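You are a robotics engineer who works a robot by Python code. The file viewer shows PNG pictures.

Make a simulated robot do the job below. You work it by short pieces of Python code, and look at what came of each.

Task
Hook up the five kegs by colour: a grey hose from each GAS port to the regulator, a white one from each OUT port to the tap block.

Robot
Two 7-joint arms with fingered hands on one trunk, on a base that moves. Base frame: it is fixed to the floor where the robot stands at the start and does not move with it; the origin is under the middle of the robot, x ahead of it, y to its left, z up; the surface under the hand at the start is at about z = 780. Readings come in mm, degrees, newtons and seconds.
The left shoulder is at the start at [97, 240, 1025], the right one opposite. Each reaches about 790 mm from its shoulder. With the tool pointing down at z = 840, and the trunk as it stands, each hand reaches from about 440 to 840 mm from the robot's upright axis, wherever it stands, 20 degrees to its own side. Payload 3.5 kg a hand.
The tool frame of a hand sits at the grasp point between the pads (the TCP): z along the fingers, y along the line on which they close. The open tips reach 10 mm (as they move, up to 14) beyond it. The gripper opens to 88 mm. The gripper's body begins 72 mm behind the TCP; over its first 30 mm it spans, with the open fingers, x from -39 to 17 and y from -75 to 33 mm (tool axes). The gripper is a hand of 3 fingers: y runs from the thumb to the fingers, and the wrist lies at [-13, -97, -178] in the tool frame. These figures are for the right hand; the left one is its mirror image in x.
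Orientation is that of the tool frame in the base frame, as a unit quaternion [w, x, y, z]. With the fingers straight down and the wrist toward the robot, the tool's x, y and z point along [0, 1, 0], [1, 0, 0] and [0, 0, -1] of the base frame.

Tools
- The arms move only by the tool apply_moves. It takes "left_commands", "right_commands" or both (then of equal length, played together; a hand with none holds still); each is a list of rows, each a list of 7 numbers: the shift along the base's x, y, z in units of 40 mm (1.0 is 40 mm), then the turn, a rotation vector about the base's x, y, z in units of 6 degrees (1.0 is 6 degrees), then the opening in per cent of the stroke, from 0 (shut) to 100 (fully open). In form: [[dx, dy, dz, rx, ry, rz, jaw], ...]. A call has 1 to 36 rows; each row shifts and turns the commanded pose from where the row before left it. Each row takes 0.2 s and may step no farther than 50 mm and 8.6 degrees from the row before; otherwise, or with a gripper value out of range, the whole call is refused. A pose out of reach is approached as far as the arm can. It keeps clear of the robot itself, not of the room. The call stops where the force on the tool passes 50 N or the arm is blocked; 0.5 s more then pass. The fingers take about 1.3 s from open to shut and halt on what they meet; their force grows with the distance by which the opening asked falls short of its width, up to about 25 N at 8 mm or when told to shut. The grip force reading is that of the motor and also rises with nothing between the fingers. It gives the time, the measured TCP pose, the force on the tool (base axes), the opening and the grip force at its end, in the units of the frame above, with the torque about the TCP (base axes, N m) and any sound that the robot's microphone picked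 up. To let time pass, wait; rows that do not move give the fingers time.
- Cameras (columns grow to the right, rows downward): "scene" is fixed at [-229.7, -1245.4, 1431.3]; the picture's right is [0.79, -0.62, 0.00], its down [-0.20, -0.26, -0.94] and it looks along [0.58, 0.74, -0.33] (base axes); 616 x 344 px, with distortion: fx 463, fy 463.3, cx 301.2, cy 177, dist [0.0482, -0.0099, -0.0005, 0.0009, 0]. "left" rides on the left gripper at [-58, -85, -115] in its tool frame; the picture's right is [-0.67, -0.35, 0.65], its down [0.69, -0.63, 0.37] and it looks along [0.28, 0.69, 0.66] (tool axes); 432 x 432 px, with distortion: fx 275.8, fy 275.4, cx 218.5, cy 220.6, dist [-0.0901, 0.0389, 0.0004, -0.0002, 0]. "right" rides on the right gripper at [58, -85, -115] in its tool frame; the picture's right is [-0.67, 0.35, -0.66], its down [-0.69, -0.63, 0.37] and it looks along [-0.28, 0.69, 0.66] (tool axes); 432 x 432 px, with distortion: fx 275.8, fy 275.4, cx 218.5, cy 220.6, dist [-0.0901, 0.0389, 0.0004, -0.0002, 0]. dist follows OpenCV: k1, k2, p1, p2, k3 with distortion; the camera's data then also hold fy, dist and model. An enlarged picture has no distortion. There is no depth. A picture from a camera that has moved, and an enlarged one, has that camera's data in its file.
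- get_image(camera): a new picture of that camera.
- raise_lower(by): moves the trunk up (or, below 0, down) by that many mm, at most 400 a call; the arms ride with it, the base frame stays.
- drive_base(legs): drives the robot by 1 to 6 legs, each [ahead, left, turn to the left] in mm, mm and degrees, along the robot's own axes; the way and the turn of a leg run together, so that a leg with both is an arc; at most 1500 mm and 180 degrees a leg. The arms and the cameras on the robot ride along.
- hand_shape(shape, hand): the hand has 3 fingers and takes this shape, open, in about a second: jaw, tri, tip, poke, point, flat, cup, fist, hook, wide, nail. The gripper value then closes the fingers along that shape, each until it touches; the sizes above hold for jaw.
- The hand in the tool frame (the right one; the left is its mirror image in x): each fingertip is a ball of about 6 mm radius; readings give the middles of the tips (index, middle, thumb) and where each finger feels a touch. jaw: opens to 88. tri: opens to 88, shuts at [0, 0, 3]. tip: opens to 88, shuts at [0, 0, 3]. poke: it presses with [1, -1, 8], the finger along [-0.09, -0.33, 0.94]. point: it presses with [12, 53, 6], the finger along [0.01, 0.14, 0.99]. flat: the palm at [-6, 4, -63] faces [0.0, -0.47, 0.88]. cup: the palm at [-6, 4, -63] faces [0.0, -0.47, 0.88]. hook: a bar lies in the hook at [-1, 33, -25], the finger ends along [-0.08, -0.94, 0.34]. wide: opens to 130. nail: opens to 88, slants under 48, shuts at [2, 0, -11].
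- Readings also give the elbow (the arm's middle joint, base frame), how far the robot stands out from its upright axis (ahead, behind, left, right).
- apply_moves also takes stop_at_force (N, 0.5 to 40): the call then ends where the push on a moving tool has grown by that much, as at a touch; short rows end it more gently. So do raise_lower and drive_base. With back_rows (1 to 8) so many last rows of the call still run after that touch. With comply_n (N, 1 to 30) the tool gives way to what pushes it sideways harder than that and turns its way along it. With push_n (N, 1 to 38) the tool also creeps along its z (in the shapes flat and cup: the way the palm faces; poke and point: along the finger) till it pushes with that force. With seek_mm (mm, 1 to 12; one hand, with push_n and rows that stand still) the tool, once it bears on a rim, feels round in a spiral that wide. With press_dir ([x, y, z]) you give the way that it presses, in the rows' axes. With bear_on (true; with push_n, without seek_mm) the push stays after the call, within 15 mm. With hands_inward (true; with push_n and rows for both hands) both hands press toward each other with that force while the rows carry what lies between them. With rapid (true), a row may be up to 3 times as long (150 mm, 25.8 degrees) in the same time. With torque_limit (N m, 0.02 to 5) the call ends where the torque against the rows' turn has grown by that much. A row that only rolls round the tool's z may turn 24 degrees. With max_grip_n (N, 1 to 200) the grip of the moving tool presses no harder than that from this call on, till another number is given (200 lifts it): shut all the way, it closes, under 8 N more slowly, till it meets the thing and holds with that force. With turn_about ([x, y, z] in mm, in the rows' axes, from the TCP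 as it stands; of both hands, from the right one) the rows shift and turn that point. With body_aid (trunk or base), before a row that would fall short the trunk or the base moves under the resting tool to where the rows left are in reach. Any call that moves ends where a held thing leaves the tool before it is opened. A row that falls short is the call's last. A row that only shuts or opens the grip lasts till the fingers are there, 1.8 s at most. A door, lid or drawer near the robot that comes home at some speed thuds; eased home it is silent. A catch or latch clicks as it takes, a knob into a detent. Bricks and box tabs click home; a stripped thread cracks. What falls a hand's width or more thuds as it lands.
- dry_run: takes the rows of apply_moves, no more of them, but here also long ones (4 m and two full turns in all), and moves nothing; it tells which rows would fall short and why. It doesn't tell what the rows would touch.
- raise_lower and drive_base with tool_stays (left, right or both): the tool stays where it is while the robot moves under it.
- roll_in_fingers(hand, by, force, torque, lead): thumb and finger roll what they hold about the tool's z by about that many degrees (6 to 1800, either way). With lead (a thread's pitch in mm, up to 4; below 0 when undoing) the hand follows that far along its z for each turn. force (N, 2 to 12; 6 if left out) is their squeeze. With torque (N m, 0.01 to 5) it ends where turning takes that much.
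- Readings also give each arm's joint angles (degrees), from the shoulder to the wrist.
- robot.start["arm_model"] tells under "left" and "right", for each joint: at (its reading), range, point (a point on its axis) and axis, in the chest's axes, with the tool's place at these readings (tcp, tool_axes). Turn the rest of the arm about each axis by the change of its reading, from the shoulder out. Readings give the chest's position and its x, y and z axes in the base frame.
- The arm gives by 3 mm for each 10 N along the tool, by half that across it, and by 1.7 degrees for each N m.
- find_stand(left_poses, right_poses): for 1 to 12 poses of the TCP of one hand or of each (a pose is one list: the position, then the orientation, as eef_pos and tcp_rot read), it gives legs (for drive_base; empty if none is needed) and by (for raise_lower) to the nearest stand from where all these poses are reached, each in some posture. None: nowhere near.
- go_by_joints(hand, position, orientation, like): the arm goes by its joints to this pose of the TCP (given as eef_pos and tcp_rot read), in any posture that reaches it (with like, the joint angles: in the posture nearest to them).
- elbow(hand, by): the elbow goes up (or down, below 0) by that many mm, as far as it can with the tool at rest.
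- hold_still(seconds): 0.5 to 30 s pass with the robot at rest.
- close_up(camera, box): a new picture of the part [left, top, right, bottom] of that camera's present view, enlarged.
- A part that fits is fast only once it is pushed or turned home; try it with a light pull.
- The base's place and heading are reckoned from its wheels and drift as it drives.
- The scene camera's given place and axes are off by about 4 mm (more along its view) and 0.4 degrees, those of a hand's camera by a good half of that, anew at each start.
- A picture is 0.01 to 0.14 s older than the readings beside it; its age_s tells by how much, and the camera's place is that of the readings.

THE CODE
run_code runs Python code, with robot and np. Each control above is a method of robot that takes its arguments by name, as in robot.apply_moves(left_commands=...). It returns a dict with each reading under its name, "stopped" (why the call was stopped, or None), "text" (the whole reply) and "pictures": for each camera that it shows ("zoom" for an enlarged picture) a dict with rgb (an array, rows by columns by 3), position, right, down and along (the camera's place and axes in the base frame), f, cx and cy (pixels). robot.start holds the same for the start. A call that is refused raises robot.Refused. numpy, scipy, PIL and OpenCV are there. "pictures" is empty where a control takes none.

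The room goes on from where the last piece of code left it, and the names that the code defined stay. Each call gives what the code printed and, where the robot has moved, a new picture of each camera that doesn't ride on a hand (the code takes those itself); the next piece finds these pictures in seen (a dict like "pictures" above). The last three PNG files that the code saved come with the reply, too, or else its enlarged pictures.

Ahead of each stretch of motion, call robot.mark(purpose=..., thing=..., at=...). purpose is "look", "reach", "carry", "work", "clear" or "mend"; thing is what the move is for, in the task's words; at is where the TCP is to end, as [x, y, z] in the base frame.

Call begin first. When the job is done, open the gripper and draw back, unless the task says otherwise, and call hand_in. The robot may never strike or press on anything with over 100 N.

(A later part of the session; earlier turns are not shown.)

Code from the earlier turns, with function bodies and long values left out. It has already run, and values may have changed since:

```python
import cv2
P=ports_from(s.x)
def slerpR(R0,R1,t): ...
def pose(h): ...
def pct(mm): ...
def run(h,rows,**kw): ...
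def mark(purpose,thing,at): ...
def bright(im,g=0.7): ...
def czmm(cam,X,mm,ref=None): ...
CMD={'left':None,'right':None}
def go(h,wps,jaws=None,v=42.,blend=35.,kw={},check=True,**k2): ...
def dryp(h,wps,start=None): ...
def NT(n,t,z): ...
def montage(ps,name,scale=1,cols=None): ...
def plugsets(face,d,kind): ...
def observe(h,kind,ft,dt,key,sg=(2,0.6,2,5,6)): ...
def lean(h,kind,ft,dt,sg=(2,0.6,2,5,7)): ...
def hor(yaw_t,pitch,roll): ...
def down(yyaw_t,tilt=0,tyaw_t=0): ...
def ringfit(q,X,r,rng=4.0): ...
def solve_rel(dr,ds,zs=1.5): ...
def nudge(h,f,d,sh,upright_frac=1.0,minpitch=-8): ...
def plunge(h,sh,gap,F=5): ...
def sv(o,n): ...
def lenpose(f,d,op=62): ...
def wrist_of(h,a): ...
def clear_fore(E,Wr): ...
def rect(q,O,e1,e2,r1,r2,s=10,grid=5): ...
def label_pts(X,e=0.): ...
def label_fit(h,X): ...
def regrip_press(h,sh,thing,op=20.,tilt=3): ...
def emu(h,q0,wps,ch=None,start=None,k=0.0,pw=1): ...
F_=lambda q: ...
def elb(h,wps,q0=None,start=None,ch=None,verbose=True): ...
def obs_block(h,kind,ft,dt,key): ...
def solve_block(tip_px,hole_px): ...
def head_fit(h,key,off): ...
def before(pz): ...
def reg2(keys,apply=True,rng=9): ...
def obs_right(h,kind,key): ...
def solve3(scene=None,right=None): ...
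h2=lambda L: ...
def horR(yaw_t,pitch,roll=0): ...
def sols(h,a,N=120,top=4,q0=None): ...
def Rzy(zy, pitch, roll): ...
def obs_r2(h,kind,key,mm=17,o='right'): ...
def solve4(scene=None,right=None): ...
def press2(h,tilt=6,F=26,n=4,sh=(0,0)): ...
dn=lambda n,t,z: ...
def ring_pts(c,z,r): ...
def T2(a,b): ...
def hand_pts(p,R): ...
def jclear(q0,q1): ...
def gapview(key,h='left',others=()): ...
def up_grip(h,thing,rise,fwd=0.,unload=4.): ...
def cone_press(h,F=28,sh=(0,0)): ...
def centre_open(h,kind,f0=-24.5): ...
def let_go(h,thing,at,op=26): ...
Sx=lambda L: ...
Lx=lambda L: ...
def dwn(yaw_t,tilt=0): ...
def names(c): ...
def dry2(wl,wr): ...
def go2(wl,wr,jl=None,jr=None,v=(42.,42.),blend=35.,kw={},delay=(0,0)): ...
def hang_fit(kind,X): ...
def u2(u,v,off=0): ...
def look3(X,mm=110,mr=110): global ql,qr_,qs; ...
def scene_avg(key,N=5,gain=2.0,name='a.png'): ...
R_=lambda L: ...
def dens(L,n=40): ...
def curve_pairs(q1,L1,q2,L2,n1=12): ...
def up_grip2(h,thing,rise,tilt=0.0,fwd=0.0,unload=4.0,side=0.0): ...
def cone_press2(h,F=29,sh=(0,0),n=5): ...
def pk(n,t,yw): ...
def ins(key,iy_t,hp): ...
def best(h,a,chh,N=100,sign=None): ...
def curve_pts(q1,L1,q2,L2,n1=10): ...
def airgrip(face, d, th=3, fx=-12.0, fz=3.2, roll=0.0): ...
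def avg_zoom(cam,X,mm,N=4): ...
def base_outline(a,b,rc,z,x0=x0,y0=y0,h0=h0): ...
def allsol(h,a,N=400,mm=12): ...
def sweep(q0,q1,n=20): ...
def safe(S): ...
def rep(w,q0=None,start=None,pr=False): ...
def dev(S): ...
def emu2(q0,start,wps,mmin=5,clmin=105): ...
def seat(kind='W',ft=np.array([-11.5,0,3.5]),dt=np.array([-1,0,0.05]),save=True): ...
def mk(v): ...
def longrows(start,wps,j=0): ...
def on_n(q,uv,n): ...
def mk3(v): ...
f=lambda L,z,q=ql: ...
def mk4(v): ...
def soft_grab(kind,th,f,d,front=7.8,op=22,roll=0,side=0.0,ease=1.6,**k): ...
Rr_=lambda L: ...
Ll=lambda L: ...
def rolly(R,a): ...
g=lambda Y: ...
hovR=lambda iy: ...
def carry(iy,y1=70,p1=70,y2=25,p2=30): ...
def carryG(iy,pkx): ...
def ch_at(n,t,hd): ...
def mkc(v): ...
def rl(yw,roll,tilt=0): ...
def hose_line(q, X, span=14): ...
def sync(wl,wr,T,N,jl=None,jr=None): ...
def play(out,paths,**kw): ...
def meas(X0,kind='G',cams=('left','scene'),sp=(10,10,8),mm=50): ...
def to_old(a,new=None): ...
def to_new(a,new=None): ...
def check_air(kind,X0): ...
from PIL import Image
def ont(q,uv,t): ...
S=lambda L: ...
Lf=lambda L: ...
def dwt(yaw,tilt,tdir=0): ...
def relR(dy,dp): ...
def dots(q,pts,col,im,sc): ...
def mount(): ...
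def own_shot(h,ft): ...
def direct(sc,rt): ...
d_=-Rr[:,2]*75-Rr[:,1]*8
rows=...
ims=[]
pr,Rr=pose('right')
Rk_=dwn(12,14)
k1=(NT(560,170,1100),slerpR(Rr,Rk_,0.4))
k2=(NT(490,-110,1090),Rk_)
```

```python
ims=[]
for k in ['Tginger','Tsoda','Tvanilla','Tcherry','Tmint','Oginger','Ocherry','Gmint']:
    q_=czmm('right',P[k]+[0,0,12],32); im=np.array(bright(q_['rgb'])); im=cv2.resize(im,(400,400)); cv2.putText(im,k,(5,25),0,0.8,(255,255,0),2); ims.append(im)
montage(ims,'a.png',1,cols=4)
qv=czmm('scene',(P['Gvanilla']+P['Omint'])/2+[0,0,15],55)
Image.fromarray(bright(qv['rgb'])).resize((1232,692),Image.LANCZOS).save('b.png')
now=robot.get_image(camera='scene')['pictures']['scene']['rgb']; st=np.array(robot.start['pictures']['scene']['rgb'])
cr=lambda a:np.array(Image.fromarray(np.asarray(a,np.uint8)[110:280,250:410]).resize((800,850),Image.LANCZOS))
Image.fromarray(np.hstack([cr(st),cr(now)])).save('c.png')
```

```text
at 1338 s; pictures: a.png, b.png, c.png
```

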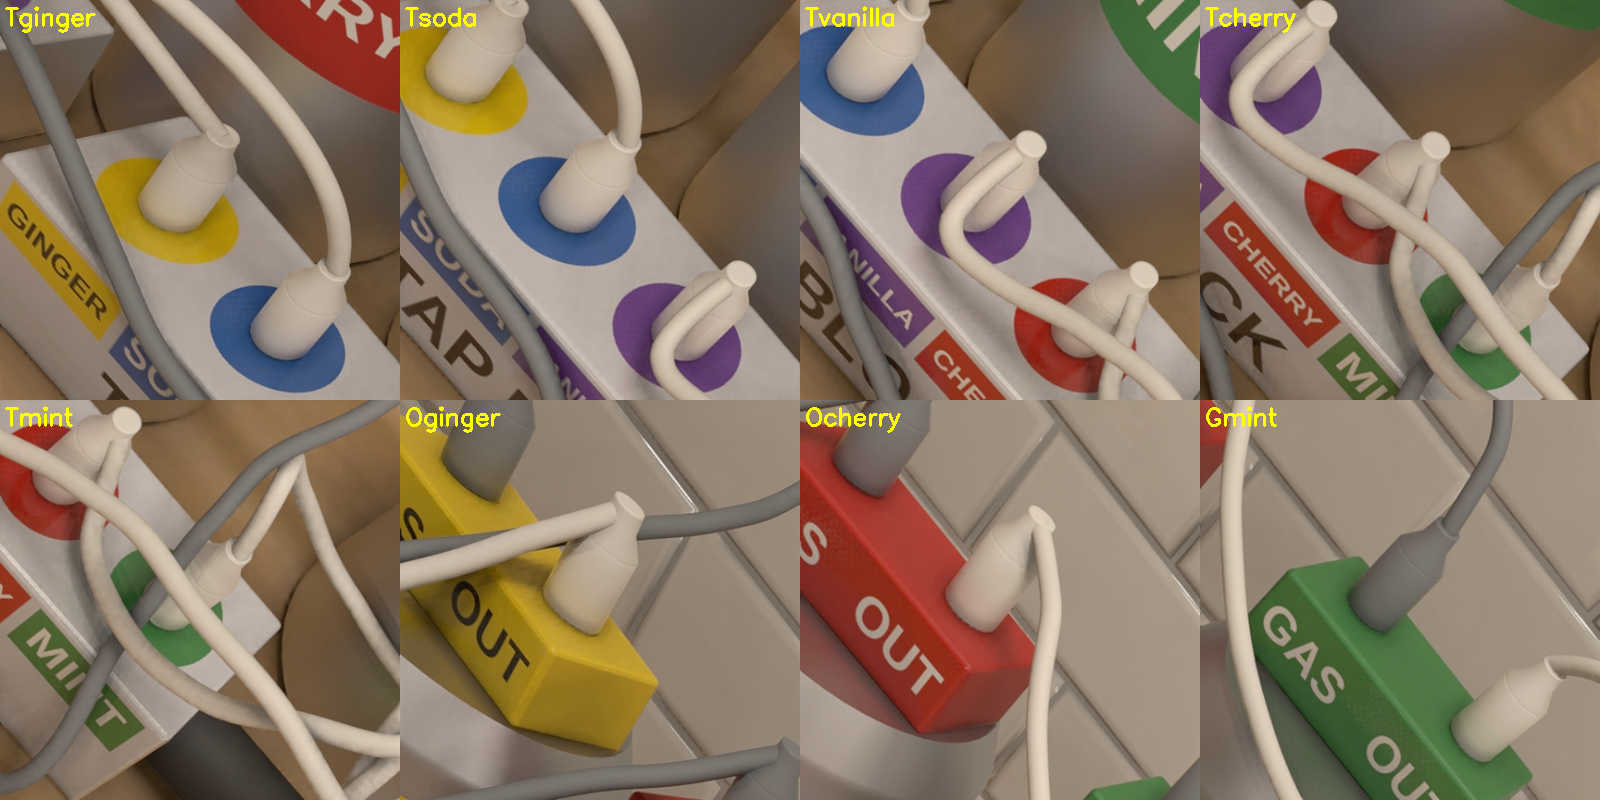

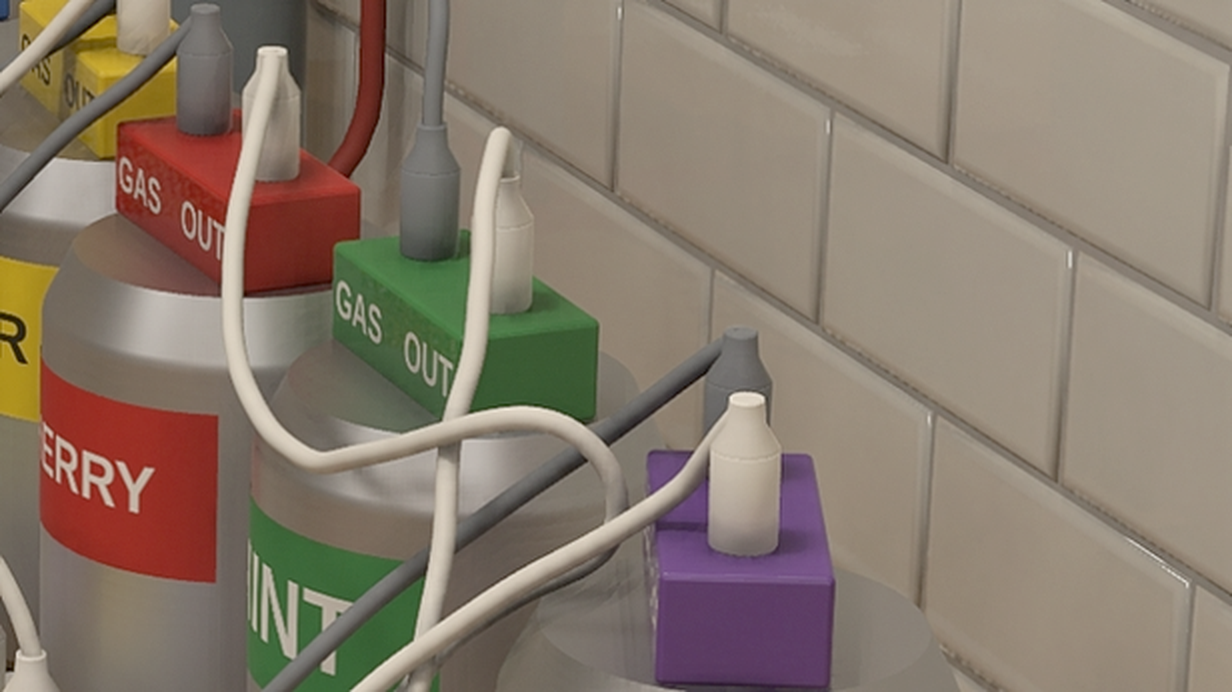

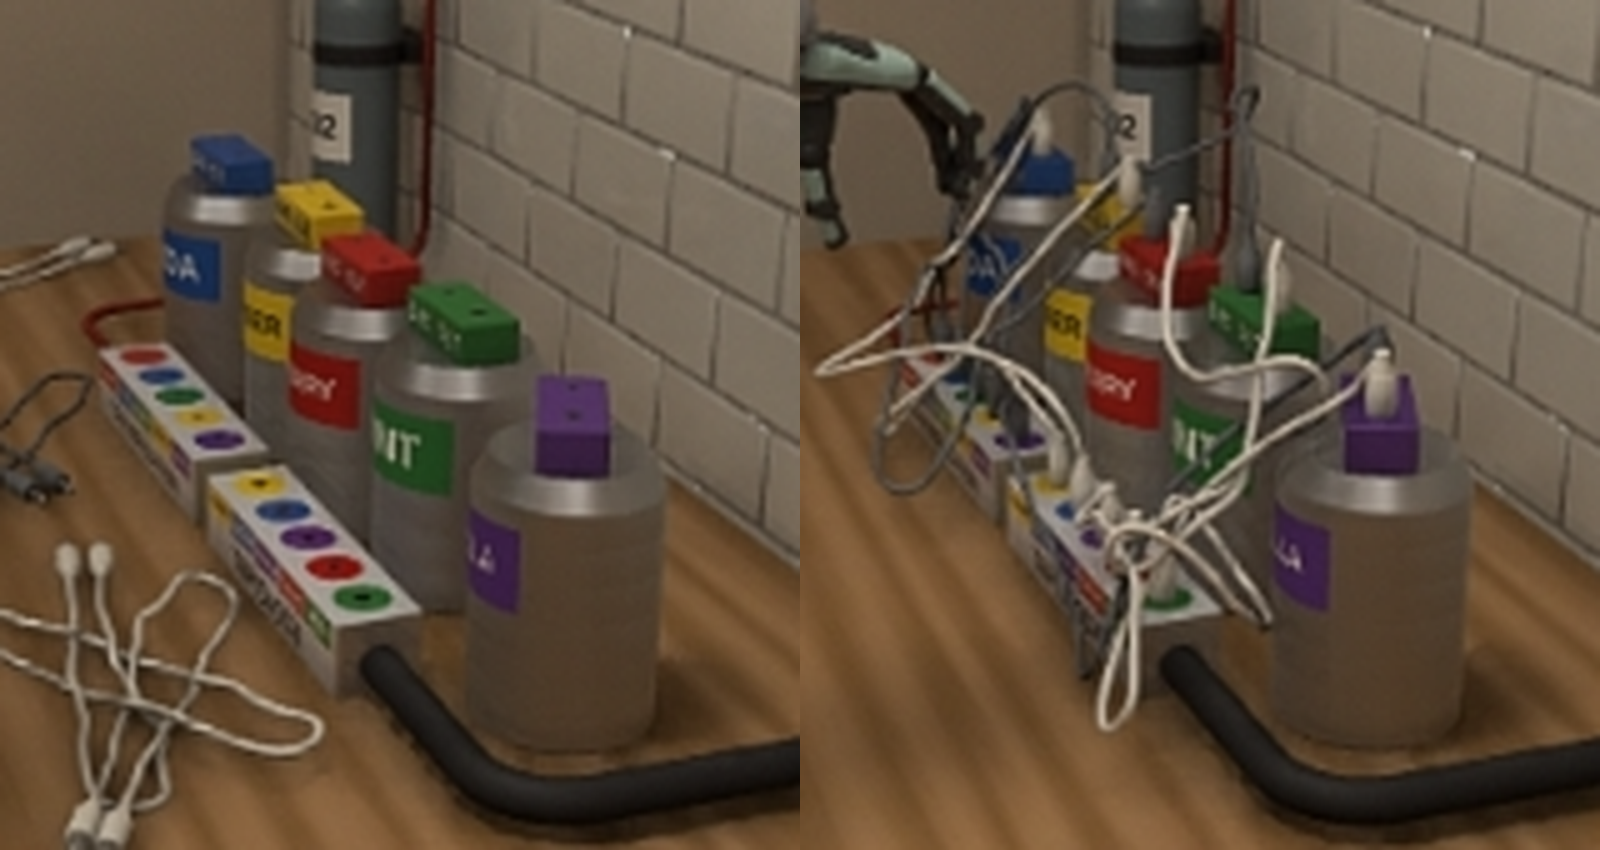

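Request:
hand_in()

```text
Handed in.
```

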